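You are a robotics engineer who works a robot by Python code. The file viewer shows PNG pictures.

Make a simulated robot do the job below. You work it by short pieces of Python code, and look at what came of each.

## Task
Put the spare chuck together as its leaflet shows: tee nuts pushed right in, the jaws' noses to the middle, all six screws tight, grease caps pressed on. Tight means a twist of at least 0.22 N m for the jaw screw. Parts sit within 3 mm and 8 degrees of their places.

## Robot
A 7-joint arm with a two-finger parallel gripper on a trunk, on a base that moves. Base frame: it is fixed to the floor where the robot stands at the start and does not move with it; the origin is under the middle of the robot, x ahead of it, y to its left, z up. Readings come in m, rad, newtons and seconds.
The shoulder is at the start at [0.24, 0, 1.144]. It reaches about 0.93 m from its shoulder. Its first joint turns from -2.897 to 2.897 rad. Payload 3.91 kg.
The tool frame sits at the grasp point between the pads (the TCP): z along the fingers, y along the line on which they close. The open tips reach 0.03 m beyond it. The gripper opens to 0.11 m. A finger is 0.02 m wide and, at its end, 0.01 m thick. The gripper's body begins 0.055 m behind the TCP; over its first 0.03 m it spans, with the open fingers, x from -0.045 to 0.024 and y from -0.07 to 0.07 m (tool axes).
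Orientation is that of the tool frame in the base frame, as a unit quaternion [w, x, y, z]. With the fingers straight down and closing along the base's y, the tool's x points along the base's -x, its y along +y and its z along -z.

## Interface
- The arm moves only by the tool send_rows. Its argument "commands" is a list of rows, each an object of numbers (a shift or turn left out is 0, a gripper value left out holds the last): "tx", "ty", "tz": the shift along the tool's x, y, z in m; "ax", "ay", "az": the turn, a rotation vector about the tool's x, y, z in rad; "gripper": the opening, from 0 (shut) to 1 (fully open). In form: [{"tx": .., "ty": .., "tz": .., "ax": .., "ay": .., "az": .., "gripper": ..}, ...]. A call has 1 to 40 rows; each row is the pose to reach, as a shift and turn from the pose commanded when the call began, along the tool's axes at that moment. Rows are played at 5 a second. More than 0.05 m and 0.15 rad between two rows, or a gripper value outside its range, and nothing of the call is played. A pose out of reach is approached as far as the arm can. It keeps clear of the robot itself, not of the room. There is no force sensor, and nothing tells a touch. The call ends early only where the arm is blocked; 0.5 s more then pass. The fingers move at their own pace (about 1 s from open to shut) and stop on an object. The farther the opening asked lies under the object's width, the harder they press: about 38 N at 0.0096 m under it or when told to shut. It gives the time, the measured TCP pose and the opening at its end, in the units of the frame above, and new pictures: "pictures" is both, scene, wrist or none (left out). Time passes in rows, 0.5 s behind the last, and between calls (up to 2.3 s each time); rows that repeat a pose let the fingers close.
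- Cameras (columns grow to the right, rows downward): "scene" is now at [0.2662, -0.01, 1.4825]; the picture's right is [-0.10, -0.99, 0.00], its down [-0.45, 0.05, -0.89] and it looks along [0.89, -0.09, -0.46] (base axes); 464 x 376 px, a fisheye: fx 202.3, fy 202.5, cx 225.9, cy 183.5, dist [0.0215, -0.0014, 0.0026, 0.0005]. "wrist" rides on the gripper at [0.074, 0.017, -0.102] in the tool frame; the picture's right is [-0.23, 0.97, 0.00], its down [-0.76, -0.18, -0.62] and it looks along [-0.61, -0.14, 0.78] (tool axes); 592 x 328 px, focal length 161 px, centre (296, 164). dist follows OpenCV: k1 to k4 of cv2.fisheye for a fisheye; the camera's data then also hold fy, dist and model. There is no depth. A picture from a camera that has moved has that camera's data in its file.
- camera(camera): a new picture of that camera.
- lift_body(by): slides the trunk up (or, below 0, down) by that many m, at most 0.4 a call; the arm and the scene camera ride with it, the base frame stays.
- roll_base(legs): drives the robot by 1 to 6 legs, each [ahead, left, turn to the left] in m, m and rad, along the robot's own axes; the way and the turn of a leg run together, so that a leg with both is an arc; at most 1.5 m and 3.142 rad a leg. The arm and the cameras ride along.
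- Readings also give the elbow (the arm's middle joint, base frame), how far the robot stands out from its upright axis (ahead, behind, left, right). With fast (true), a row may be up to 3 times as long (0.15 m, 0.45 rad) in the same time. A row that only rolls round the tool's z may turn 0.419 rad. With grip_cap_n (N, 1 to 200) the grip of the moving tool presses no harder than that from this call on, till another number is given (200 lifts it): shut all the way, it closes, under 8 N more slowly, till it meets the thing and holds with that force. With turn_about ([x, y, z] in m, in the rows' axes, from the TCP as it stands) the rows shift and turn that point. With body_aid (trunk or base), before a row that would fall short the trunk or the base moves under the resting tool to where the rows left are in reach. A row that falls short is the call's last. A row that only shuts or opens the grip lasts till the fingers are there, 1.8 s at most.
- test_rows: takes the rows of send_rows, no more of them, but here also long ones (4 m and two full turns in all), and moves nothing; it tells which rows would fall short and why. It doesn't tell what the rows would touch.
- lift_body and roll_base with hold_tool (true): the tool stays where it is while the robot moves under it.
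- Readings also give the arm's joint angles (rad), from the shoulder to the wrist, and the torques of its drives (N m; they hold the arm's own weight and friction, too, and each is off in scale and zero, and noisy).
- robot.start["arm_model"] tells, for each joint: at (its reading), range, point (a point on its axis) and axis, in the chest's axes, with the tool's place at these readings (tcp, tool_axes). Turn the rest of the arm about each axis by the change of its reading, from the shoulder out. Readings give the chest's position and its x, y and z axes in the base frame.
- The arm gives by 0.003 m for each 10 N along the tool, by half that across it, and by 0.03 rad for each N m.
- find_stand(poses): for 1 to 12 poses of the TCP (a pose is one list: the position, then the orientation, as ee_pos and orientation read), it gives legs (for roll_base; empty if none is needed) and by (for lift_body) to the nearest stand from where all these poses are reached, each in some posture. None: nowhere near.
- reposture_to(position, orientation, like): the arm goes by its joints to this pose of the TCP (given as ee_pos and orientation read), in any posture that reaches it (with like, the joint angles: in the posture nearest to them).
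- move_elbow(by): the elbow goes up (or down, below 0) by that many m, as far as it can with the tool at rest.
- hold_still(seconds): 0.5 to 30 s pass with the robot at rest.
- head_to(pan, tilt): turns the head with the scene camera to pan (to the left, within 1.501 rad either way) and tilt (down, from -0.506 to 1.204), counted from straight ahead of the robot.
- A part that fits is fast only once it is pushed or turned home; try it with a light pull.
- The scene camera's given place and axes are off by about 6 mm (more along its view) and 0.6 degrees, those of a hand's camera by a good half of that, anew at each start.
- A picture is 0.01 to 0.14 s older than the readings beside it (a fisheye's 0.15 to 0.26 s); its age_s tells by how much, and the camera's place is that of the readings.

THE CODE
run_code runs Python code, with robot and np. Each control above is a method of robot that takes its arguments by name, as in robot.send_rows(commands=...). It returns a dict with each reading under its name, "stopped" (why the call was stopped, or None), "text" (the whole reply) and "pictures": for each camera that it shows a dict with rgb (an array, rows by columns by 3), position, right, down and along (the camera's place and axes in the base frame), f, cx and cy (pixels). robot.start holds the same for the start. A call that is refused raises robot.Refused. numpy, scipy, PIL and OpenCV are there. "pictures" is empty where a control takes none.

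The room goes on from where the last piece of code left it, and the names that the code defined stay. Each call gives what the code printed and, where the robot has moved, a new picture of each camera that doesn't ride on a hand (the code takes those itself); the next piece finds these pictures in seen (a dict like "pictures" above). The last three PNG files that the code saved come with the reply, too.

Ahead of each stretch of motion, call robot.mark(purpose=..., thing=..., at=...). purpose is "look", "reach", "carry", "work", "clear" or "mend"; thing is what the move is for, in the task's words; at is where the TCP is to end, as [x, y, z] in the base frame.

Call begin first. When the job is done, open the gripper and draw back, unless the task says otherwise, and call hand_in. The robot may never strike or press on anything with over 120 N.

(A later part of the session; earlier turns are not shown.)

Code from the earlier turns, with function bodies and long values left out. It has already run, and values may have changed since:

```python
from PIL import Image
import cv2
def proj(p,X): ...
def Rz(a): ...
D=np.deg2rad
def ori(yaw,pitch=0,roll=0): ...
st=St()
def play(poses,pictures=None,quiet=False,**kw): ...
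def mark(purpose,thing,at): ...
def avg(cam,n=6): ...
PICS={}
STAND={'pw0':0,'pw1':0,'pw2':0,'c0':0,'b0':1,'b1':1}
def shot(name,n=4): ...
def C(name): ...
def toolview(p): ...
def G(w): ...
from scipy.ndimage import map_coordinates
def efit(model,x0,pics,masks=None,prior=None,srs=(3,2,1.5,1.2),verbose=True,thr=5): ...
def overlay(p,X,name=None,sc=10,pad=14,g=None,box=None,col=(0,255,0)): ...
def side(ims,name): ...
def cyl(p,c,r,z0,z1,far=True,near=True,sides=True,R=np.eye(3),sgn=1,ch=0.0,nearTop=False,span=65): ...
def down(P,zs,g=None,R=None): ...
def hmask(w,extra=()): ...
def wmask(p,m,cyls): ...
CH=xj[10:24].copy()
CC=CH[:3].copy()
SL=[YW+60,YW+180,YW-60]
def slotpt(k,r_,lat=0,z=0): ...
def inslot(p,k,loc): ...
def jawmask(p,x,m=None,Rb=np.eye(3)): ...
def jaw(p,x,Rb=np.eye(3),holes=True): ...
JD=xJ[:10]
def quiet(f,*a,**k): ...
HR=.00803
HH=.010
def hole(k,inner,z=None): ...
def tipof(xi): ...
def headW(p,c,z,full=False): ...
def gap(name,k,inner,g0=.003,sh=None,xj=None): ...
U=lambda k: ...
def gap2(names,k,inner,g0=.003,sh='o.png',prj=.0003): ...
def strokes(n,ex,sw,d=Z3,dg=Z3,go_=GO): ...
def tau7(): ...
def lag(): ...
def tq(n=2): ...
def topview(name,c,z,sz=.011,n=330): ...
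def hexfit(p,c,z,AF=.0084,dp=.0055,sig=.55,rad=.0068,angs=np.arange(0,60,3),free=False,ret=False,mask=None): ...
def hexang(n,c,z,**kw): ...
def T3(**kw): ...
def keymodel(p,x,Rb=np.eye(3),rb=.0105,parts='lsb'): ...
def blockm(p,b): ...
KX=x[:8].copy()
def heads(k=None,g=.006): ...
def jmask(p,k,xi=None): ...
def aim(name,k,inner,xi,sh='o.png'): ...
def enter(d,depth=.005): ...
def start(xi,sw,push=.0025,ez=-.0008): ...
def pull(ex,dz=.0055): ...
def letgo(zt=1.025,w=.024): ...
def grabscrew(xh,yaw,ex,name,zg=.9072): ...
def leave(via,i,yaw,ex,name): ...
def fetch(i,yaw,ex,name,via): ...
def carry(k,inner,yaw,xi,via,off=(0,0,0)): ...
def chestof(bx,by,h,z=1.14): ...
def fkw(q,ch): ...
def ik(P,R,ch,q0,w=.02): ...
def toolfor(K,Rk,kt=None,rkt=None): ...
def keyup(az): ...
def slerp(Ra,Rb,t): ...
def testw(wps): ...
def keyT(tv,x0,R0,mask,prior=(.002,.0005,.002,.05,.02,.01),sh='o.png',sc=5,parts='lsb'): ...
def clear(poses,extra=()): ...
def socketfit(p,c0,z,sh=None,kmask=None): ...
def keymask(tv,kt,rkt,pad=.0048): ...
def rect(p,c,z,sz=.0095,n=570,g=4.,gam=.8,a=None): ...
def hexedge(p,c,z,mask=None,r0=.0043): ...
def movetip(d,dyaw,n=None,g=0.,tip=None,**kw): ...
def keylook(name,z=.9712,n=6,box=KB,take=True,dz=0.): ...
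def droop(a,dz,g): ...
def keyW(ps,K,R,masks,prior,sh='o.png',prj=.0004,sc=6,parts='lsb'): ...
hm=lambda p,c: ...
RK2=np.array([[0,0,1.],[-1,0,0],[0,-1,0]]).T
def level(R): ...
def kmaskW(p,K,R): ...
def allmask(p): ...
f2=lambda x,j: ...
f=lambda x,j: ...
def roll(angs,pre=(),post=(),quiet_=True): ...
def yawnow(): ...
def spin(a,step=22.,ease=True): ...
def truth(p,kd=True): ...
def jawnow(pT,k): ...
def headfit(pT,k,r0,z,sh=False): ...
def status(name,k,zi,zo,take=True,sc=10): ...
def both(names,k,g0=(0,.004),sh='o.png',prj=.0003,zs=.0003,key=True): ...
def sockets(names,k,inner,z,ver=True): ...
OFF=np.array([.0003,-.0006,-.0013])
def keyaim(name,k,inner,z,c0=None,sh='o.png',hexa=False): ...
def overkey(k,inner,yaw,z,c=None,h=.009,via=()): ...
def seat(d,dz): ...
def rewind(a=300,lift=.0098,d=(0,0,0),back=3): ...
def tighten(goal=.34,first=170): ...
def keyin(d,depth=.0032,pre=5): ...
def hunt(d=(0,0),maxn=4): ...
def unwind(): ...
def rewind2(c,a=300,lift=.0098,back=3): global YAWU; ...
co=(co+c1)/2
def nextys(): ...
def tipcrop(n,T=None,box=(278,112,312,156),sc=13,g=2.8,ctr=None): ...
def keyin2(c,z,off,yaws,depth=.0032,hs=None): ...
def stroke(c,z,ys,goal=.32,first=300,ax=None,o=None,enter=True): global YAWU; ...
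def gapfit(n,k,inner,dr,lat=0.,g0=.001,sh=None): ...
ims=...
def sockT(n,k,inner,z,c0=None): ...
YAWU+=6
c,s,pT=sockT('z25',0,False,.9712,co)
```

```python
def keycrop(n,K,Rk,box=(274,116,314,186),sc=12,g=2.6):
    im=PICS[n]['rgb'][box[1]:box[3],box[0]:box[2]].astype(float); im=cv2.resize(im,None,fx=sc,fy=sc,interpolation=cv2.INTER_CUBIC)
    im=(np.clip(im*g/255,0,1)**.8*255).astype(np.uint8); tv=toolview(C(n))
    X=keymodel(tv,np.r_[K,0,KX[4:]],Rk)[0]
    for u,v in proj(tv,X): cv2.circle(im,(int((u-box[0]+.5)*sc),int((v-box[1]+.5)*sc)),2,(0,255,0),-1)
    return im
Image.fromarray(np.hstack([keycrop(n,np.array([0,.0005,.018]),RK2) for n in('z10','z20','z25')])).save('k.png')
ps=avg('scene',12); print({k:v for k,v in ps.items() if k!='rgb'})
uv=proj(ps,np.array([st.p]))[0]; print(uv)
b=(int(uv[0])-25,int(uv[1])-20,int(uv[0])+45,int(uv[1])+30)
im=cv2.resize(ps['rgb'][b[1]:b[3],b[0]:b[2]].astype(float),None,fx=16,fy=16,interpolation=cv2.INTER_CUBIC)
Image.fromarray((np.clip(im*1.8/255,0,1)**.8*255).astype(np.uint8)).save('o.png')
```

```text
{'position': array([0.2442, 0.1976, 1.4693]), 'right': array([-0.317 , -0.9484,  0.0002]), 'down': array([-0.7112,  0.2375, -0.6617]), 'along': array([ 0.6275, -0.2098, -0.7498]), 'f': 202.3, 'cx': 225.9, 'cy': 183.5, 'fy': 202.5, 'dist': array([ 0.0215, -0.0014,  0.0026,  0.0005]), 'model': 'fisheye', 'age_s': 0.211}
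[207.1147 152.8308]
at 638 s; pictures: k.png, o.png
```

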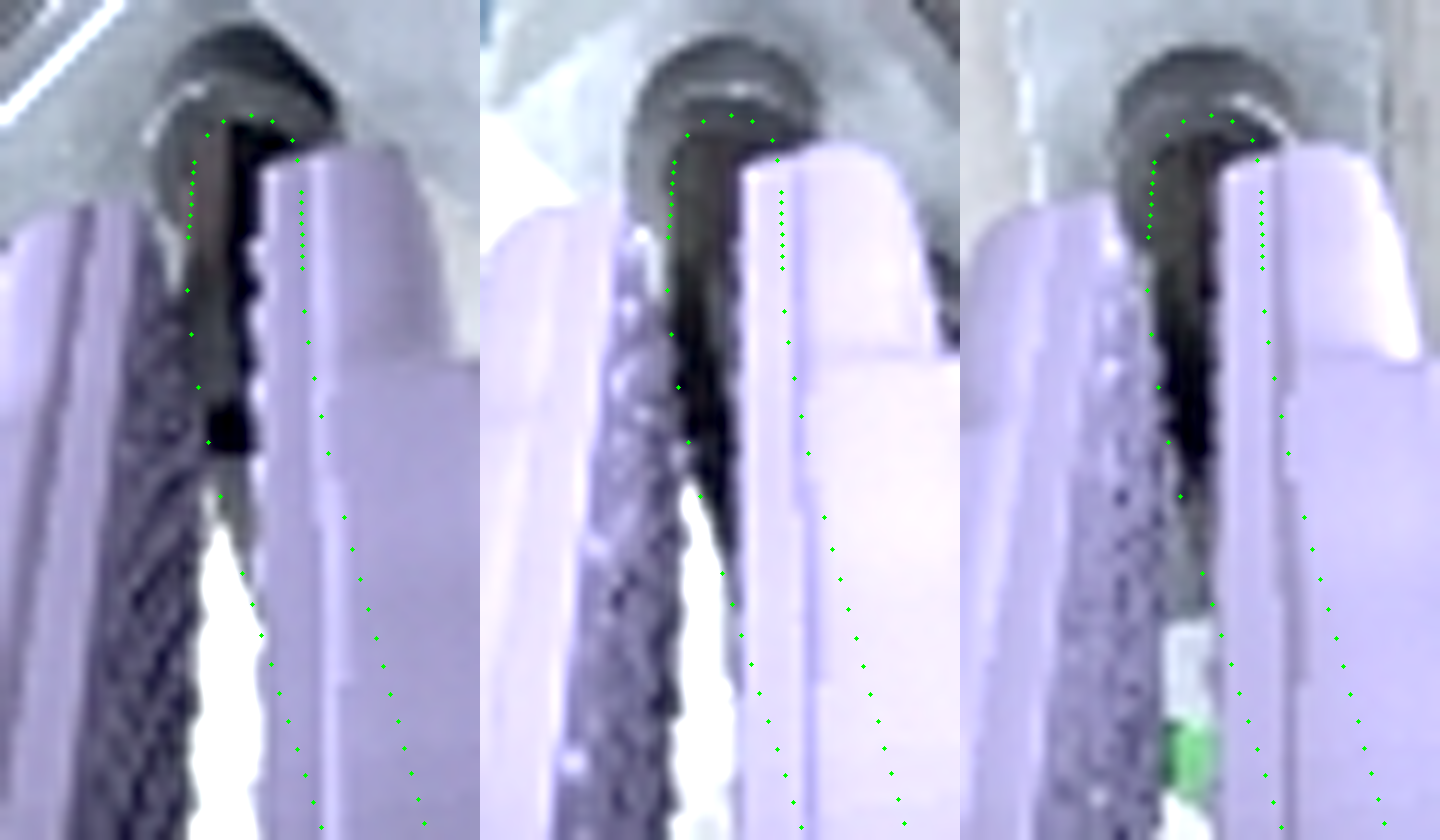

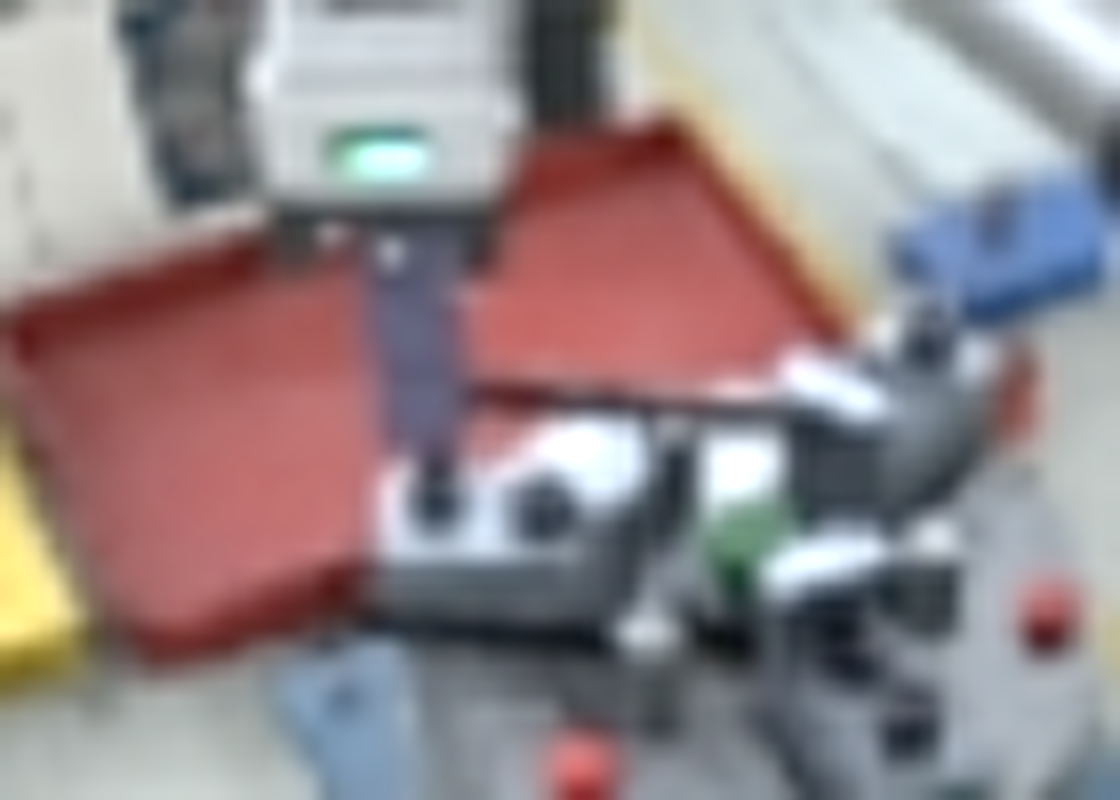

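```python
def legslope(ps,az=None,sh='o.png',s0=.018,s1=.075):
    R=st.R; K=np.array(st.r['ee_pos'])+R@[0,0,.018]; az=yawnow() if az is None else az
    g=ps['rgb'].astype(float).max(-1); ss=np.linspace(s0,s1,16); l=Rz(D(az))@[1.,0,0]; hs=np.linspace(-.016,.016,65); out=[]
    for s in ss:
        uv=proj(ps,K+s*l+np.outer(hs,[0,0,1.])); v=map_coordinates(g,[uv[:,1],uv[:,0]],order=3); out.append(v)
    out=np.array(out); h=hs[out.argmin(1)]
    print(np.round(h*1e3,1)); a=np.polyfit(ss,h,1); print('slope deg %.1f  at corner %.1f mm'%(np.rad2deg(np.arctan(a[0])),a[1]*1e3))
    Image.fromarray(cv2.resize((np.clip(out.T[::-1]*1.5/255,0,1)*255).astype(np.uint8),(640,520),interpolation=cv2.INTER_CUBIC)).save(sh)
legslope(ps)
```

```text
[-1.  -1.5 -2.5 -3.  -4.  -4.5 -4.5 -5.  -5.5 -7.  -7.  -7.5 -8.5 -8.5
 -9.  -9.5]
slope deg -8.5  at corner 1.4 mm
at 638 s; pictures: o.png
```

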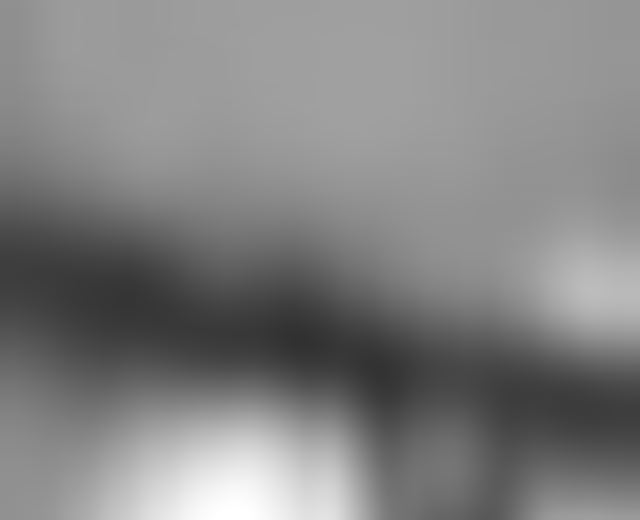

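```python
y=yawnow()-2.5; piv=np.array([-.0007,0,.049]); W=st.p+st.R@piv
out=[(W-ori(y,a)@piv,ori(y,a),0.) for a in(2.5,5,6)]
mark('mend','hex key',out[-1][0]); r=play(out,quiet=True); YAWU-=2.5
print(r['joint torques'],np.round((r['ee_pos']-st.p)*1e3,1),r['grip_width'])
p=shot('z26',5); c,s,pT=sockT('z26',0,False,.9712,co); print(pT['tcp'],pT['tcp']-st.p)
legslope(avg('scene',8),y)
```

```text
[2.93, 12.96, 9.58, -0.56, -0.48, -0.89, -0.02] [0.7 0.9 1.3] 0.0069
z26 tcp(cam) [0.7817 0.0923 1.0145] minus cmd mm [-0.9  0.   0. ] deg [ 0.27 -0.16 -0.07]
z26 socket top in tool mm [-0.91 -0.06 44.14]
[0.7812 0.0918 1.015 ] [-0.0013 -0.0005  0.0006]
[ 0.   0.5  0.  -0.5 -1.  -1.  -1.  -0.5  0.   0.  -3.5 -3.5 -3.5 -3.5
 -3.5 -3. ]
slope deg -4.2  at corner 1.9 mm
at 639 s; pictures: scene, o.png
```

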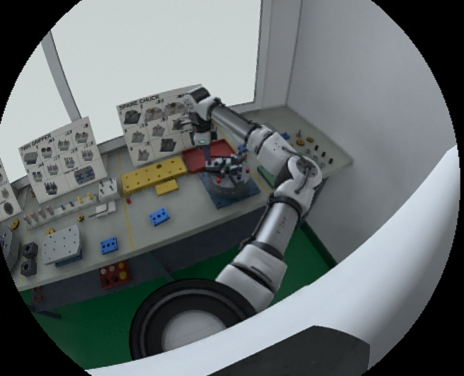

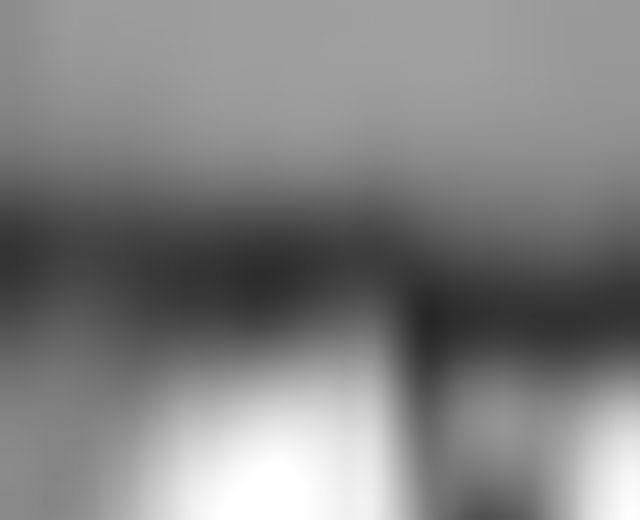

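```python
PIV=np.array([.001,.0005,.045]); off=np.array([-.0009,.0002,-.0007]); cs=np.r_[co,.9682]
Rg=ori(y,-3.6); Pg=cs-Rg@PIV-off; g=G(.0125)
mark('reach','hex key',Pg)
P0,R0=st.p.copy(),st.R.copy()
r=play([(P0+[0,0,.0008],R0,g)],quiet=True); print(r['grip_width'])
r=play([(P0+(Pg-P0)*t,slerp(R0,Rg,t),g) for t in(.4,.8,1.)],quiet=True); print(r['joint torques'],r['grip_width'])
p=shot('z27',6); c,s,pT=sockT('z27',0,False,.9712,co); print(pT['tcp'],pT['tcp']-st.p)
tv=toolview(C('z27'))
x,Rk=keyT(tv,np.array([.001,.0005,.017]),RK2,hmask(.0125),prior=(.001,.001,.0003,.03,.02,.1),sh='k.png',sc=7)
legslope(avg('scene',8),y)
```

```text
0.0127
[-0.14, 12.93, 11.03, 0.82, 0.19, 0.24, -0.08] 0.0127
z27 tcp(cam) [0.7792 0.0826 1.013 ] minus cmd mm [ 0.2 -1.4 -0.7] deg [ 0.04 -0.24 -0.15]
z27 socket top in tool mm [ 2.26 -0.37 41.89]
[0.7781 0.0823 1.0129] [-0.0009 -0.0018 -0.0009]
fit [2.4, 1.01, 17.06, 30.61, 24.32, 56.64] 
  sd [0.52, 0.35, 0.3, 16.96, 17.2, 20.05] n [14] rms 0.96
tip in tool [ 3.19  0.07 48.34] turn deg [1.75 1.39 3.25]
[  2.5   2.5   2.5   2.5   3.    3.5   3.5   3.    1.    0.5 -16.    0.5
   0.5   0.5   0.5   0.5]
slope deg -4.9  at corner 4.7 mm
at 641 s; pictures: scene, k.png, o.png
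```

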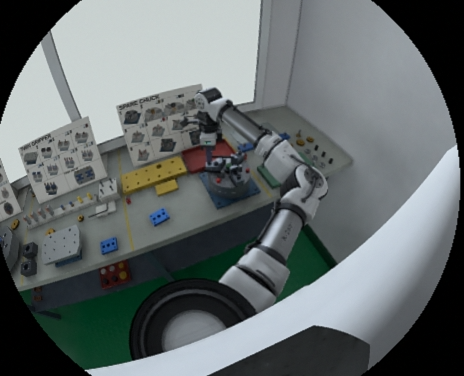

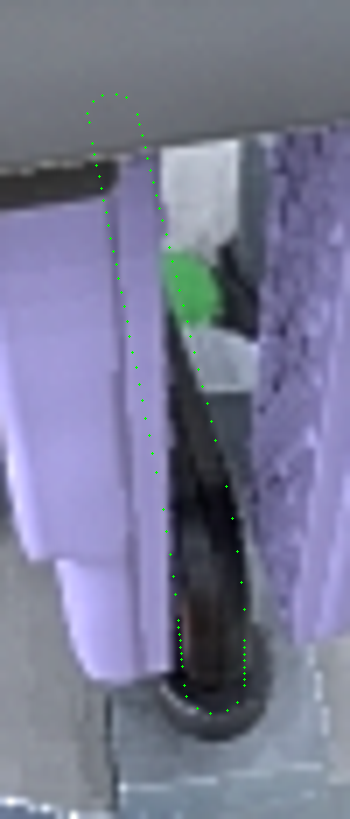

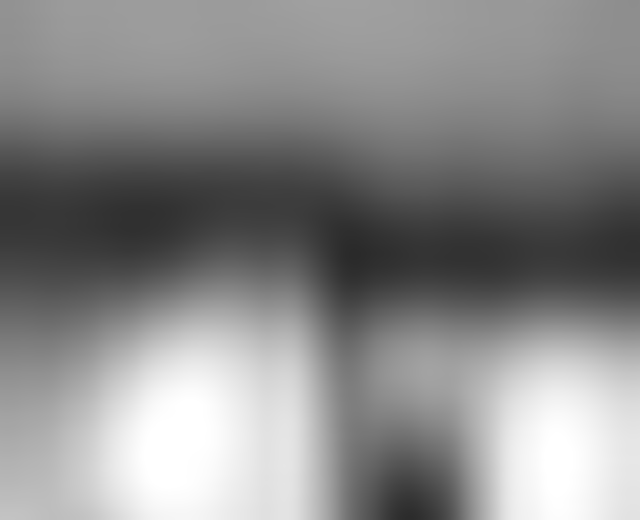

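```python
P=st.p+st.R@[.0015,-.0007,0]; mark('reach','hex key',P)
r=play([(P,st.R,G(.0105)),(P,st.R,0.)],quiet=True); print(r['joint torques'],r['grip_width'],np.round((r['ee_pos']-st.p)*1e3,1))
p=shot('z28',6); c,s,pT=sockT('z28',0,False,.9712,co); print(pT['tcp'],pT['tcp']-st.p)
Image.fromarray(np.hstack([keycrop(n,np.array([0,.0005,.018]),RK2) for n in('z10','z25','z28')])).save('k.png')
```

```text
[0.91, 12.76, 11.06, 0.69, 0.07, 0.06, -0.04] 0.0075 [ 1.4 -1.2 -1.5]
z28 tcp(cam) [0.7785 0.086  1.0131] minus cmd mm [-0.3  0.3 -0.8] deg [ 0.04 -0.31 -0.19]
z28 socket top in tool mm [-0.26  0.7  42.06]
[0.778  0.0848 1.0132] [-0.0008 -0.0009 -0.0007]
at 642 s; pictures: scene, k.png
```

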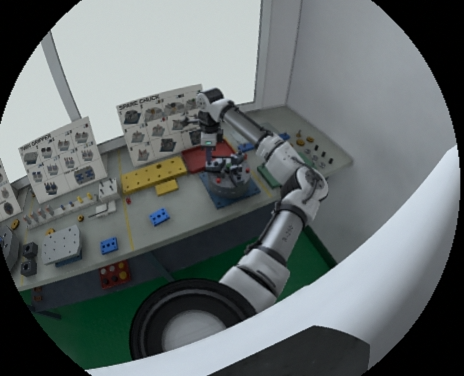

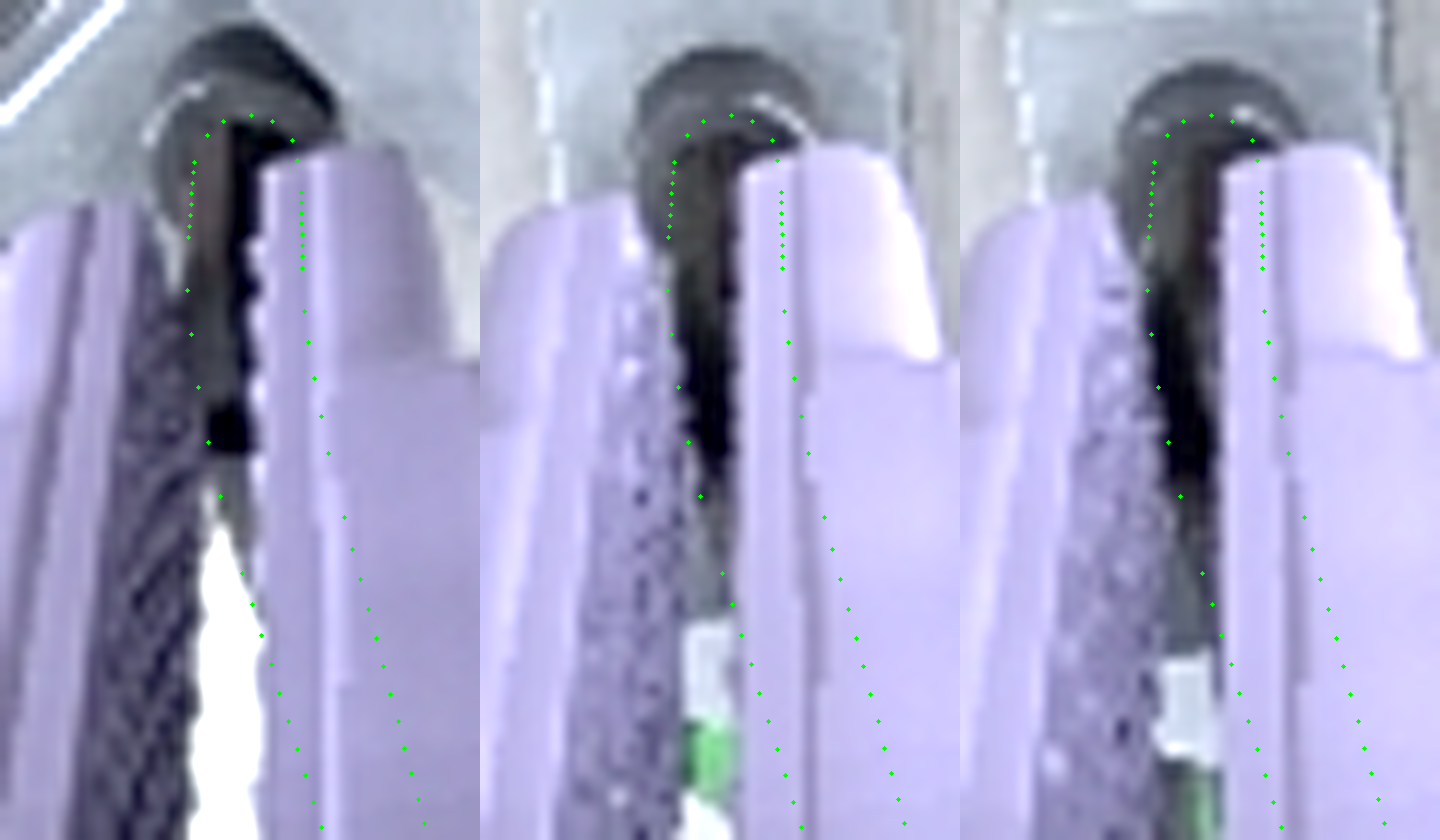

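```python
PIV=np.array([-.0001,.0005,.045]); W=st.p+st.R@PIV; R=ori(y-3,0); P=W-R@PIV; mark('work','screw',P)
r=play([(W-ori(y-1.5,-1.8)@PIV,ori(y-1.5,-1.8),0.),(P,R,0.)],quiet=True); print(r['joint torques'],r['grip_width'],np.round((r['ee_pos']-st.p)*1e3,1))
roll([7,14,18])
for i in range(2):
    if tau7()<.32 and st.r['grip_width']<.0079 and yawnow()>-135: roll([3,6])
YAWU=yawnow()
```

```text
[2.39, 13.15, 10.86, -0.14, -0.17, -0.58, 0.01] 0.0075 [ 1.7 -0.5 -0.3]
t 643.7 turned 18 yaw -128 q7 2.74 tau7 0.365 lag 0.56 grip 7.7  dz -0.6 tau3 10.0 tau5,6 [0.28, -0.92]
at 644 s; pictures: scene
```

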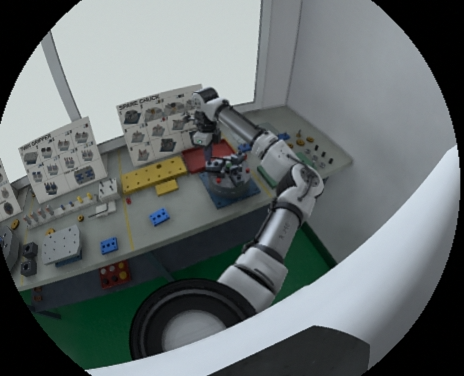

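```python
mark('clear','hex key',st.p+[0,0,.024]); roll([-4,-8])
if tau7()>.09: roll([-3])
YAWU=yawnow(); TIP=np.array([-.0002,.0006,.048])
r=play(down(st.p,[st.p[2]+.004,st.p[2]+.012,st.p[2]+.024],0.),quiet=True); print(r['joint torques'],r['grip_width'])
print(OFF,hole(2,True))
r=overkey(2,True,166,.9762,h=.011); YAWU=166
d,c2,pT=keyaim('z29',2,True,.9762,sh='k.png',hexa=True)
x=both(['z29'],2,(.005,.005))
```

```text
t 644.3 turned -8 yaw -120 q7 2.62 tau7 -0.025 lag -0.21 grip 7.3  dz -0.3 tau3 11.0 tau5,6 [-0.08, -0.14] 
[0.69, 13.67, 11.39, 0.86, 0.15, -0.09, -0.01] 0.0073
[ 0.0003 -0.0006 -0.0013] [ 0.7815 -0.0207  0.9612]
t 652.9 pos [ 0.7821 -0.0203  1.0371] err mm [ 0.9 -0.2  0.6] rot err deg [-0.09  0.24  0.11] grip 0.0073 stopped None
   q [1.204, 1.494, -1.267, 1.347, 1.422, -1.852, -2.66] tau [0.83, 13.98, 10.36, 1.21, 0.05, 0.09, -0.02] elbow [0.4366, -0.0716, 1.1454]
z29 tcp(cam) [ 0.7805 -0.0196  1.0358] minus cmd mm [-0.7  0.5 -0.7] deg [-0.2   0.12  0.03]
head r,lat [49.12  0.03] socket-tip mm [  0.84  -0.56 -12.05] true-cmd [-0.6  1.1 -0.3]
hex (np.float64(31.323104292252037), np.float64(0.06706243030832976)) key 16.0
['z29'] jaw r,lat,yaw,z [61.54 -0.02  1.55 -0.1 ] 
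 inner r,lat,gap [49.86  0.6   6.62] outer [74.8   0.16  7.31] mid r 62.33 shifts [ 0.  0. -0.]
at 653 s; pictures: scene, k.png, o.png
```

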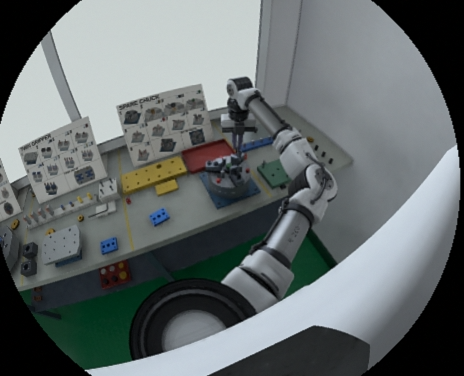

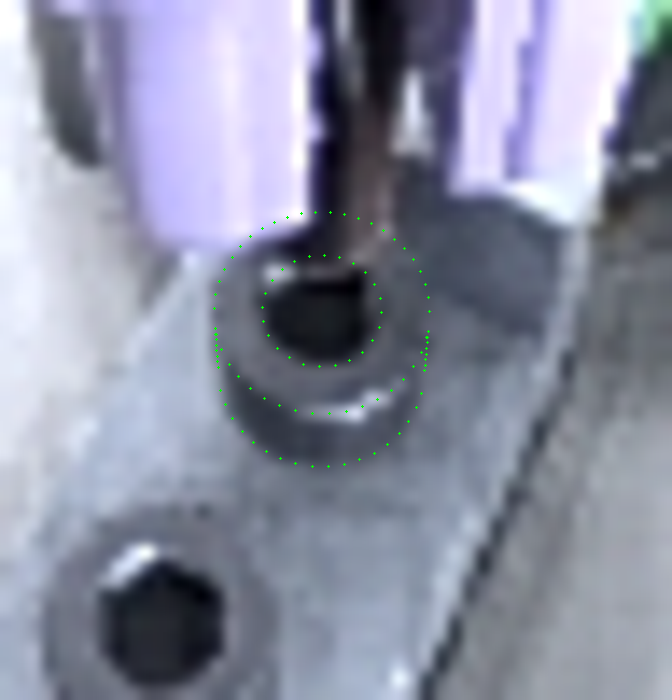

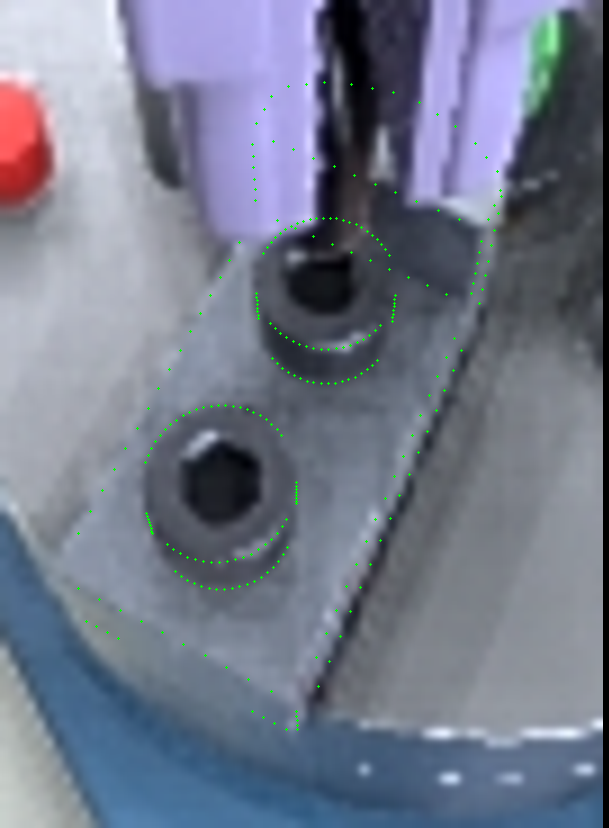

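```python
names=list(PICS.keys()); i0=len(names)-95
for n in names[i0:]:
    p=PICS[n]
    if 'tcp' in p and 'gw' in p:
        s=Rz(-D(SL[2]))@(p['tcp']-CC); print(n,STAND.get(n),np.round(s*1e3),'yaw %.0f'%np.rad2deg(np.arctan2(-p['R'][1,0],-p['R'][0,0])),'gw %.1f'%(p['gw']*1e3))
```

```text
s1g 5 [-28. -46.  61.] yaw -13 gw 15.0
s1h 5 [-29. -47.  62.] yaw -13 gw 15.2
s1i 5 [-29. -47.  61.] yaw -13 gw 15.2
s1j 5 [-29. -48.  63.] yaw -13 gw 14.9
s1k 5 [-28. -45.  63.] yaw -13 gw 23.3
s1l 5 [-25. -48.  62.] yaw 30 gw 23.3
s1m 5 [-31. -49.  64.] yaw -12 gw 13.1
s1n 5 [-29. -47.  62.] yaw -13 gw 23.1
s1o 5 [-25. -49.  63.] yaw 30 gw 23.1
s1p 5 [-27. -50.  62.] yaw 29 gw 15.2
s1q 5 [-25. -50.  62.] yaw 30 gw 15.1
s1r 5 [-30. -48.  62.] yaw -13 gw 23.2
s1s 5 [-25. -50.  62.] yaw 29 gw 23.2
s1t 5 [-29. -47.  61.] yaw -13 gw 13.2
s1u 5 [-30. -48.  60.] yaw -13 gw 14.9
s1v 5 [-29. -48.  61.] yaw -13 gw 13.3
s1w0 5 [-31. -49.  61.] yaw -13 gw 13.2
s1w1 5 [-29. -47.  62.] yaw -13 gw 13.3
s1w2 5 [-29. -47.  61.] yaw -13 gw 13.3
s1x 5 [-27. -49.  61.] yaw -1 gw 14.1
s1y 5 [-30. -48.  72.] yaw -1 gw 0.0
s2a 5 [-146.  254.   -0.] yaw 62 gw 28.0
s2ag 5 [-144.  253.  -22.] yaw 61 gw 13.2
s2c 5 [-37. -69.  85.] yaw 61 gw 13.3
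s2d 5 [-36. -71.  79.] yaw 62 gw 13.3
s2e 5 [-45. -66.  65.] yaw -46 gw 13.3
s2f 5 [-45. -65.  92.] yaw -47 gw 40.2
s2g 5 [-43. -26.  97.] yaw 45 gw 40.2
s3a 5 [-60. 207.   0.] yaw 97 gw 28.2
s3ag 5 [-58. 208. -25.] yaw 97 gw 15.7
s3c 5 [54.  1. 84.] yaw 146 gw 15.7
s3d 5 [56.  3. 82.] yaw 146 gw 15.7
s3e 5 [57. -2. 66.] yaw 107 gw 13.0
s4a 5 [-183.  282.   -1.] yaw 110 gw 28.1
s4ag 5 [-182.  280.  -24.] yaw 110 gw 15.1
s4c 5 [79.  4. 84.] yaw 177 gw 15.1
s4e 5 [78. -3. 61.] yaw 77 gw 15.0
s5a 5 [-236.  311.    1.] yaw 86 gw 27.9
s5ag 5 [-234.  313.  -27.] yaw 86 gw 15.1
s5c 5 [-31.  48.  83.] yaw 88 gw 15.1
s5e 5 [-26.  50.  63.] yaw 46 gw 14.8
s6a 5 [-278.  333.   -0.] yaw 100 gw 27.6
s6ag 5 [-276.  333.  -25.] yaw 100 gw 15.4
s6c 5 [-43.  64.  85.] yaw 117 gw 15.4
s6e 5 [-35.  72.  63.] yaw 17 gw 15.3
s6f 5 [-34.  70. 113.] yaw 17 gw 23.4
y0 6 [-240.  194.  -16.] yaw 98 gw 16.1
y1 6 [-234.  206.  -44.] yaw 97 gw 13.4
y2 6 [-234.  206.  -44.] yaw 97 gw 6.8
y3 6 [-237.  203.    7.] yaw 97 gw 6.8
y4 6 [ 32. -96.  91.] yaw -80 gw 6.8
y5 6 [ 41. -83.  83.] yaw -65 gw 6.8
y6 6 [ 41. -83.  78.] yaw -65 gw 6.8
y7 6 [ 42. -83.  77.] yaw -65 gw 6.8
y8 6 [ 42. -84.  73.] yaw -65 gw 6.8
y9 6 [ 42. -84.  73.] yaw -65 gw 12.8
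y10 6 [ 42. -84.  73.] yaw -65 gw 21.0
y11 6 [-23. -49. 110.] yaw -65 gw 21.0
y12 6 [-22. -45.  84.] yaw -65 gw 17.8
y13 6 [-23. -44.  83.] yaw -65 gw 7.2
y14 6 [-26. -44.  85.] yaw -65 gw 7.2
y15 6 [-26. -44.  83.] yaw 97 gw 7.2
y16 6 [-25. -43.  82.] yaw 97 gw 7.2
y17 6 [-25. -42.  82.] yaw -115 gw 7.2
y18 6 [-24. -43. 109.] yaw 10 gw 7.2
y19 6 [-26. -43. 109.] yaw 100 gw 7.2
z1 6 [-26.  43. 102.] yaw 165 gw 7.2
z2 6 [-24.  44.  88.] yaw 165 gw 7.2
z3 6 [-25.  43.  86.] yaw -135 gw 7.2
z4 6 [-24.  42.  98.] yaw 168 gw 7.2
z5 6 [-25.  44.  85.] yaw -135 gw 7.2
z6 6 [-24.  43.  95.] yaw 168 gw 7.2
z7 6 [-24.  42.  85.] yaw -141 gw 7.2
z8 6 [-24.  43.  95.] yaw 162 gw 7.2
z9 6 [-26.  45.  90.] yaw 162 gw 7.2
z10 6 [-25.  45.  87.] yaw 126 gw 7.2
z11 6 [-23.  43.  97.] yaw -137 gw 7.2
z12 6 [-24.  42.  96.] yaw 163 gw 7.2
z13 6 [-24.  45.  87.] yaw 158 gw 7.2
z14 6 [-23.  42. 103.] yaw -122 gw 7.0
z15 6 [-38.  66. 113.] yaw 160 gw 7.0
z16 6 [-38.  66. 113.] yaw 160 gw 7.0
z17 6 [-36.  66.  92.] yaw 163 gw 7.0
z18 6 [-38.  67.  99.] yaw 166 gw 7.0
z19 6 [-38.  65.  97.] yaw 165 gw 7.0
z20 6 [-37.  66.  85.] yaw -139 gw 7.0
z21 6 [-37.  67.  96.] yaw 164 gw 7.0
z22 6 [-37.  65.  86.] yaw -121 gw 7.9
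z23 6 [-37.  65.  87.] yaw -136 gw 9.3
z24 6 [-36.  66.  86.] yaw -111 gw 7.0
z25 6 [-36.  65.  84.] yaw -106 gw 6.9
z26 6 [-40.  69.  83.] yaw -108 gw 6.9
z27 6 [-34.  61.  82.] yaw -108 gw 12.7
z28 6 [-37.  63.  82.] yaw -108 gw 7.5
z29 6 [ 48.   0. 104.] yaw 166 gw 7.3
at 653 s; pictures: none, as the robot has not moved
```

```python
def seen_(n,X):
    p=C(n); uv=proj(p,X[None])[0]; m=hmask(p['gw']+.002); ok=5<uv[0]<586 and 5<uv[1]<322
    return ok and m[int(uv[1]),int(uv[0])]>0, np.linalg.norm(np.array(p['position'])-X)
good=[]
for n in names[names.index('s5c'):]:
    if STAND[n]==6 and PICS[n]['tcp'][1]<.15:
        a=[seen_(n,hole(2,i,.976)) for i in(True,False)]
        if a[0][0] and a[1][0]: good.append(n); print(n,round(a[0][1],3),end='; ')
print()
x=both(['z29','y18','z14','z11'],2,(.005,.005))
```

```text
y4 0.205; y5 0.197; y6 0.195; y7 0.194; y8 0.192; y9 0.192; y10 0.192; y11 0.211; y12 0.191; y14 0.196; y15 0.167; y16 0.165; y17 0.163; y19 0.186; z1 0.169; z2 0.157; z3 0.191; z4 0.166; z5 0.191; z6 0.164; z7 0.186; z8 0.161; z9 0.157; z11 0.197; z12 0.162; z13 0.153; z14 0.208; z15 0.187; z16 0.187; z17 0.17; z18 0.18; z19 0.176; z20 0.207; z21 0.175; z23 0.209; z29 0.171; 
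['z29', 'y18', 'z14', 'z11'] jaw r,lat,yaw,z [ 61.67  -0.17 -10.51   0.57] 
 inner r,lat,gap [49.35  0.41  5.15] outer [74.27 -0.21  4.72] mid r 61.81 shifts [-0.   0.   0.1 -0.  -0.  -0.  -0.1 -0.2  0.4  0.1  0.2  0.1]
at 653 s; pictures: o.png
```

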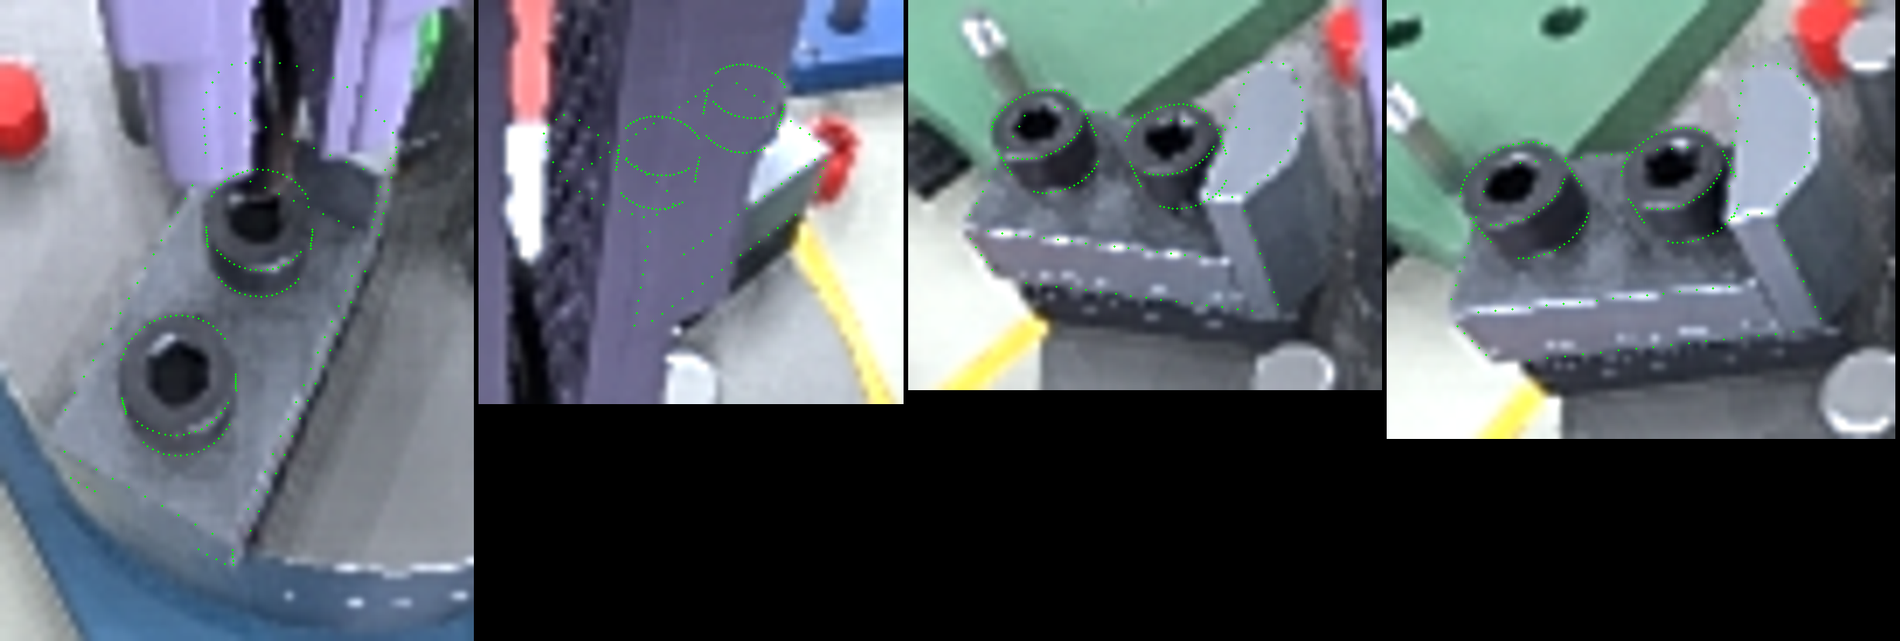

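```python
x=both(['z29','z2','z13','y16','y17','y12'],2,(.005,.005),sh=None)
oi=sockets(['z2','z13','z9','z8','z6','y16','y17','y15','z29'],2,True,.9763)
oo=sockets(['z29','z2','z13','z9','y16','y17'],2,False,.9760)
Image.fromarray(np.hstack([rect(o[3],o[0],.9763,n=300,a=o[1]) for o in oi[:6]])).save('o.png')
```

```text
['z29', 'z2', 'z13', 'y16', 'y17', 'y12'] jaw r,lat,yaw,z [61.76  0.14 -8.33  0.94] 
 inner r,lat,gap [49.67  0.22  5.36] outer [74.36  0.05  5.44] mid r 62.01 shifts [-0.1 -0.   0.2  0.3  0.1  0.   0.2  0.1  0.4  0.  -0.5  0.3 -0.2  0.4
  0.  -0.1 -0.2 -0.1]
z2 2 inner r,lat [49.82  0.38] hex 19.7 conf 0.06
z13 2 inner r,lat [49.71  0.12] hex 21.3 conf 0.09
z9 2 inner r,lat [49.79  0.25] hex 23.5 conf 0.08
z8 2 inner r,lat [49.77  0.69] hex 20.4 conf 0.06
z6 2 inner r,lat [49.83  0.39] hex 26.1 conf 0.06
y16 2 inner r,lat [50.21  0.45] hex 15.2 conf 0.14
y17 2 inner r,lat [49.21  0.01] hex 13.4 conf 0.10
y15 2 inner r,lat [50.16  0.55] hex 20.1 conf 0.17
z29 2 inner r,lat [49.14  0.1 ] hex 31.3 conf 0.07
z29 2 outer r,lat [74.25 -0.24] hex 6.8 conf 0.07
z2 2 outer r,lat [74.62  0.08] hex 2.6 conf 0.06
z13 2 outer r,lat [74.56 -0.22] hex nan conf 0.00
z9 2 outer r,lat [74.58 -0.22] hex 1.8 conf 0.09
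y16 2 outer r,lat [75.09  0.51] hex 4.1 conf 0.08
y17 2 outer r,lat [74.58 -0.04] hex 4.9 conf 0.04
at 653 s; pictures: o.png
```

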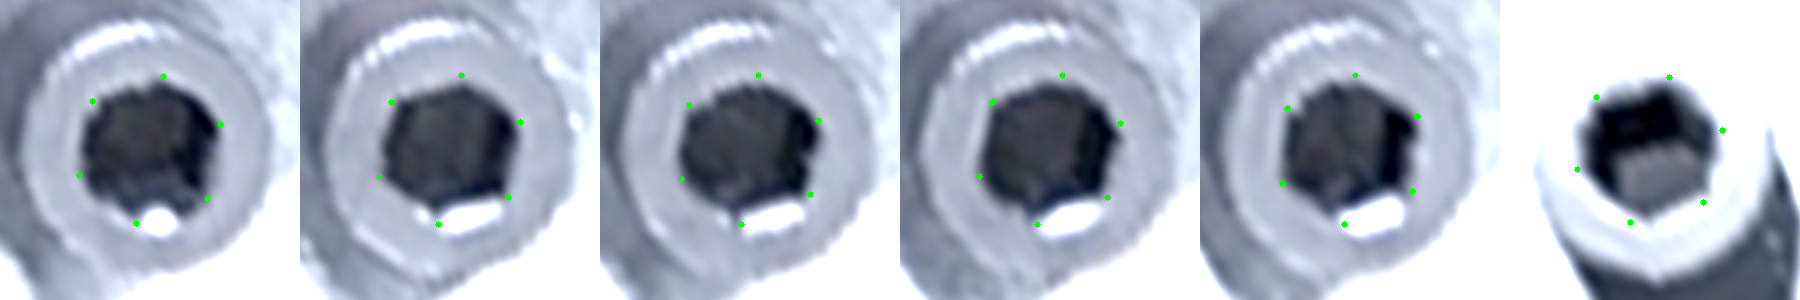

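```python
Image.fromarray(np.hstack([tipcrop('z29',TIP,sc=16),tipcrop('z16',np.array([-.0011,.0008,.049]),sc=16),tipcrop('z1',np.array([-.0001,.0005,.049]),sc=16)])).save('o.png')
for z in(.9762,.977): sockT('z29',2,True,z)
legslope(avg('scene',8),166,'k.png')
```

```text
z29 socket top in tool mm [ 1.13  0.81 60.05]
z29 socket top in tool mm [ 1.41  0.86 59.25]
[-10.5  -7.5  -4.5  -1.    2.5   5.5   9.   12.5  15.5  16.  -16.  -16.
 -16.  -16.  -16.  -16. ]
slope deg -14.5  at corner 8.4 mm
at 653 s; pictures: o.png, k.png
```

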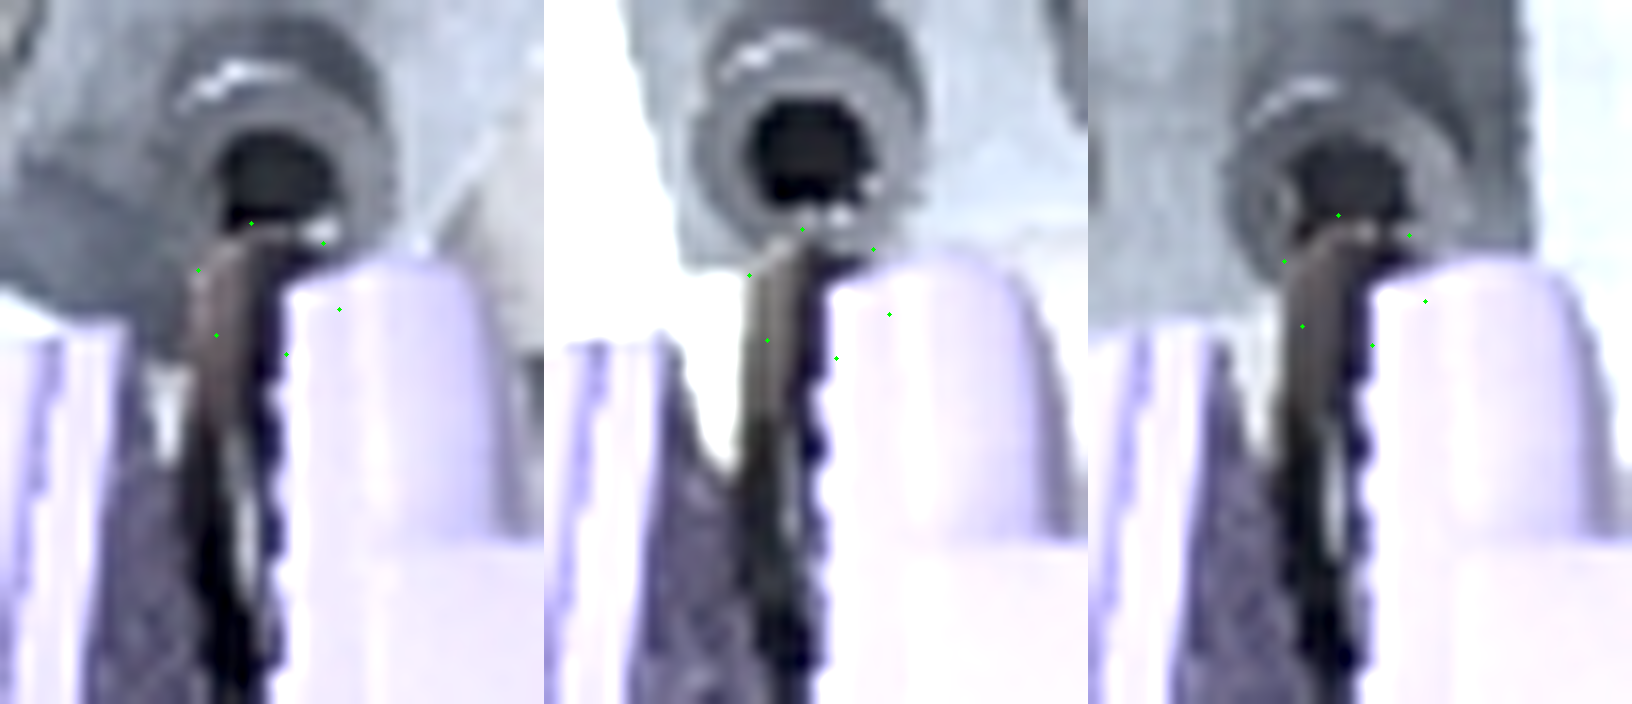

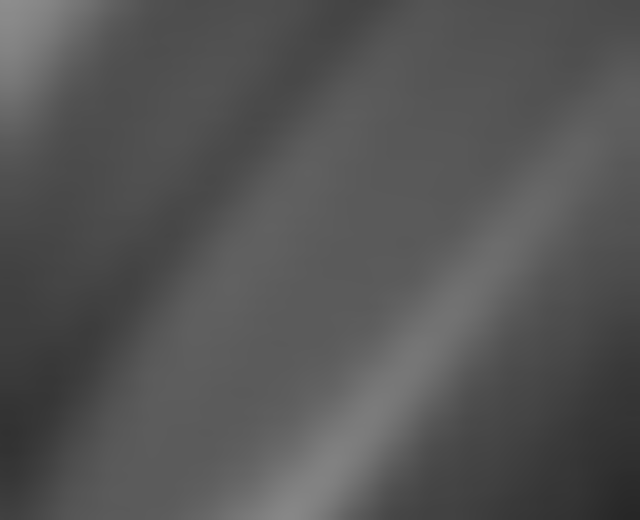

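```python
TIP=np.array([-.0002,.0005,.048])
def keyin2(c,z,off,yaws,depth=.004,hs=None):
    "tip onto the socket's axis; yaws for the rows"
    global T3
    e0=st.r['ee_pos'][2]-st.p[2]; T3=t0=st.r['joint torques'][2]; out=[]
    h0=(st.p+off+st.R@TIP)[2]-z
    hs=hs or ([h0*.6] if h0>.008 else [])+[.002,-.0008,-.0022,-depth]
    for h,y in zip(hs,yaws[-len(hs):]):
        R=ori(y,0); out.append((np.r_[c,z+h]-R@TIP-off,R,0.))
    mark('work','screw',out[-1][0]); r=play(out,quiet=True); e=r['ee_pos'][2]-st.p[2]
    print('in: z err %.1f -> %.1f mm, tau3 %.1f -> %.1f'%(e0*1e3,e*1e3,t0,r['joint torques'][2]),r['joint torques'][4:6],'grip',r['grip_width'],'cmd',st.p)
    return (t0-r['joint torques'][2])+(e*1e3)*.6<1.9
def stroke(c,z,ys,goal=.32,first=300,ax=None,o=None,enter=True):
    "enter, seat, turn; returns True when tight, False at the wrist's end, None if the key did not enter"
    global YAWU
    o=off if o is None else o
    if enter:
        ok=keyin2(c,z,o,ys); YAWU=ys[-1]
        if not ok: return None
    a=c if ax is None else ax
    P=np.r_[a-o[:2],max(z+TIP[2]-.0062,1.0138)-o[2]]; r=seat(P[:2]-st.p[:2],st.p[2]-P[2]); e=r['ee_pos']-st.p
    print('seated',r['joint torques'],np.round(e*1e3,1))
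    if (T3-r['joint torques'][2])+e[2]*600>4: return None
    q0=st.r['joint angles'][6]
    t=tighten(goal,first); YAWU-=np.rad2deg(st.r['joint angles'][6]-q0); YAWU=yawnow()+360*np.round((YAWU-yawnow())/360)
    return t
c2,s,pT=sockT('z29',2,True,.9768); o=pT['tcp']-st.p; o[2]=-.0006; print(c2,o)
ax2=c2-U(2)[:2]*.0009
t=stroke(c2,.9768,[169,173,173,170,166],first=325,ax=ax2,o=o); print(t,YAWU)
p=shot('z30',5); x=both(['z30'],2,(.0045,.0055)); pT=truth(p); print(inslot(pT,2,[0,0,.045])*1e3,pT['tcp']-st.p)
```

```text
z29 socket top in tool mm [ 1.35  0.88 59.45]
[ 0.7815 -0.0204] [-0.0006  0.0011 -0.0006]
in: z err 0.6 -> -0.7 mm, tau3 10.4 -> 10.7 [0.0, 0.03] grip 0.0073 cmd [ 0.7825 -0.021   1.0214]
seated [1.0, 14.15, 10.76, 1.1, 0.12, -0.13, -0.04] [ 1.  -0.2 -0.2]
t 658.7 turned 320 yaw -154 q7 2.93 tau7 0.035 lag 0.18 grip 7.3  dz -0.2 tau3 10.4 tau5,6 [-0.01, -0.2] 
False -154.05422436007788
z30 tcp(cam) [ 0.782  -0.0215  1.0182] minus cmd mm [ 0.4 -0.7 -1. ] deg [-0.03  0.12  0.11]
['z30'] jaw r,lat,yaw,z [ 61.88   0.26 -23.77   0.35] 
 inner r,lat,gap [49.78  0.83  5.57] outer [74.52  0.41  6.39] mid r 62.15 shifts [0.  0.  0.4]
[48.737  -0.0044 42.2559] [-0.0008  0.0008 -0.0005]
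at 659 s; pictures: scene, o.png
```

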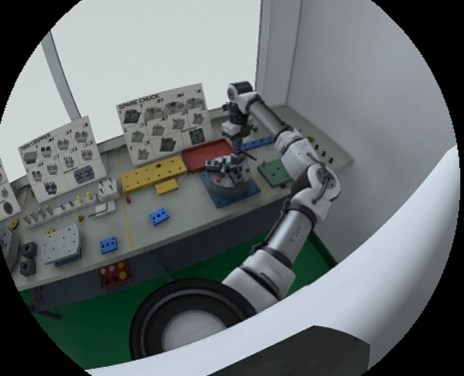

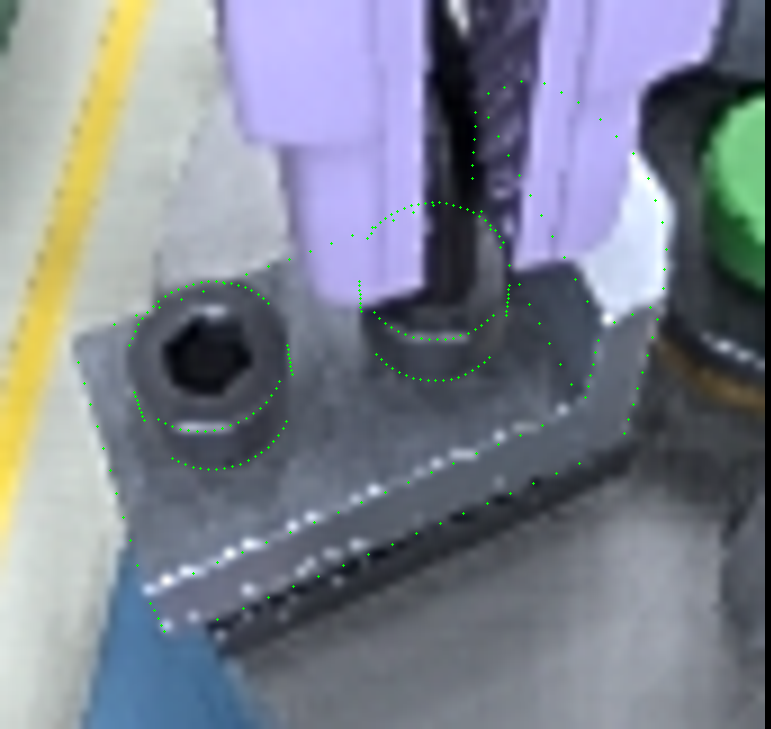

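```python
off=np.array([-.0007,.0009,-.0006]); NZ=[30]
def again(k,inner,z,c,first,bias=0.,lift=.0098):
    rewind2(c-U(k)[:2]*bias*.5,lift=lift); NZ[0]+=1; n='z%d'%NZ[0]; shot(n,4)
    c1,s,pT=sockT(n,k,inner,z,c); o=pT['tcp']-st.p
    cc=c1-o[:2]+off[:2]; print('aim vs old mm',np.round((cc-c)*1e3,2)); cc=c+(cc-c)*.75
    t=stroke(cc,z,nextys(),first=first,ax=c-U(k)[:2]*bias); print('->',t,round(YAWU)); return t
t=again(2,True,.9757,c2,300,.0009)
if t is False and tau7()<.08: t=again(2,True,.9747,c2,300,.0009)
```

```text
t 663.0 turned -300 yaw 149 q7 -2.36 tau7 -0.005 lag 0.20 grip 7.3  dz 0.5 tau3 10.5 tau5,6 [0.14, -0.1] 
z31 tcp(cam) [ 0.7826 -0.0211  1.0288] minus cmd mm [ 0.7 -0.7 -0.2] deg [-0.08 -0.26  0.19]
z31 socket top in tool mm [ 0.68  1.25 53.37]
aim vs old mm [-0.15 -0.61]
in: z err 0.5 -> 1.2 mm, tau3 10.5 -> 9.7 [-0.02, -0.07] grip 0.0073 cmd [ 0.7826 -0.0215  1.0203]
seated [0.63, 13.28, 9.65, 0.87, 0.18, -0.29, -0.04] [ 1.2 -1.5  0.3]
t 668.3 turned 297 yaw -154 q7 2.93 tau7 0.055 lag 0.19 grip 7.3  dz 0.0 tau3 10.3 tau5,6 [0.12, 0.08] 
-> False -154
t 672.9 turned -300 yaw 149 q7 -2.35 tau7 -0.035 lag -0.02 grip 7.3  dz 0.2 tau3 10.6 tau5,6 [0.06, -0.08] 
z32 tcp(cam) [ 0.7812 -0.0198  1.0278] minus cmd mm [-0.7  0.6 -0.1] deg [-0.03 -0.29  0.03]
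z32 socket top in tool mm [ 0.72  1.14 53.06]
aim vs old mm [-0.05 -0.48]
in: z err 0.2 -> 2.3 mm, tau3 10.6 -> 9.3 [-0.01, 0.07] grip 0.0073 cmd [ 0.7827 -0.0214  1.0193]
-> None 143
at 675 s; pictures: scene
```

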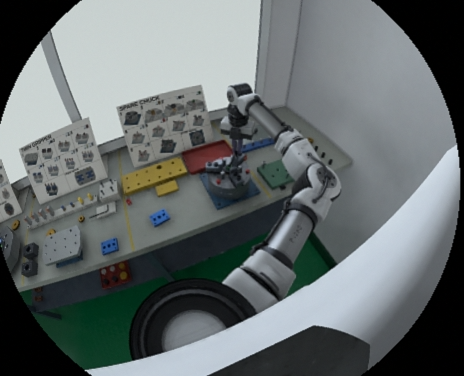

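```python
shot('z33',6); NZ[0]=33
c1,s,pT=sockT('z33',2,True,.9747,c2); print(pT['tcp'],pT['tcp']-st.p, st.r['joint torques'])
Image.fromarray(np.hstack([tipcrop(n,TIP,sc=14) for n in('z30','z31','z32','z33')])).save('o.png')
side([gapfit(n,2,True,-.0121,.0002,g) for n,g in(('z29',.0055),('z31',.0045),('z32',.0035),('z33',.0035))],'k.png')
```

```text
z33 tcp(cam) [ 0.7835 -0.0212  1.0207] minus cmd mm [0.9 0.2 1.4] deg [-0.06 -0.28 -0.03]
z33 socket top in tool mm [-0.5   0.98 46.21]
[ 0.7822 -0.02    1.0209] [-0.0004  0.0014  0.0016] [0.63, 12.78, 9.35, 0.65, -0.01, 0.07, -0.06]
z29 yaw 166 jaw [61.55 -0.01] gap [ 5.47 -0.01  0.08]
z31 yaw 149 jaw [61.79 -0.15] gap [ 4.38 -0.    0.09]
z32 yaw 149 jaw [61.68 -0.14] gap [ 3.83 -0.02  0.  ]
z33 yaw 143 jaw [61.91 -0.01] gap [3.88 0.   0.04]
at 675 s; pictures: o.png, k.png
```

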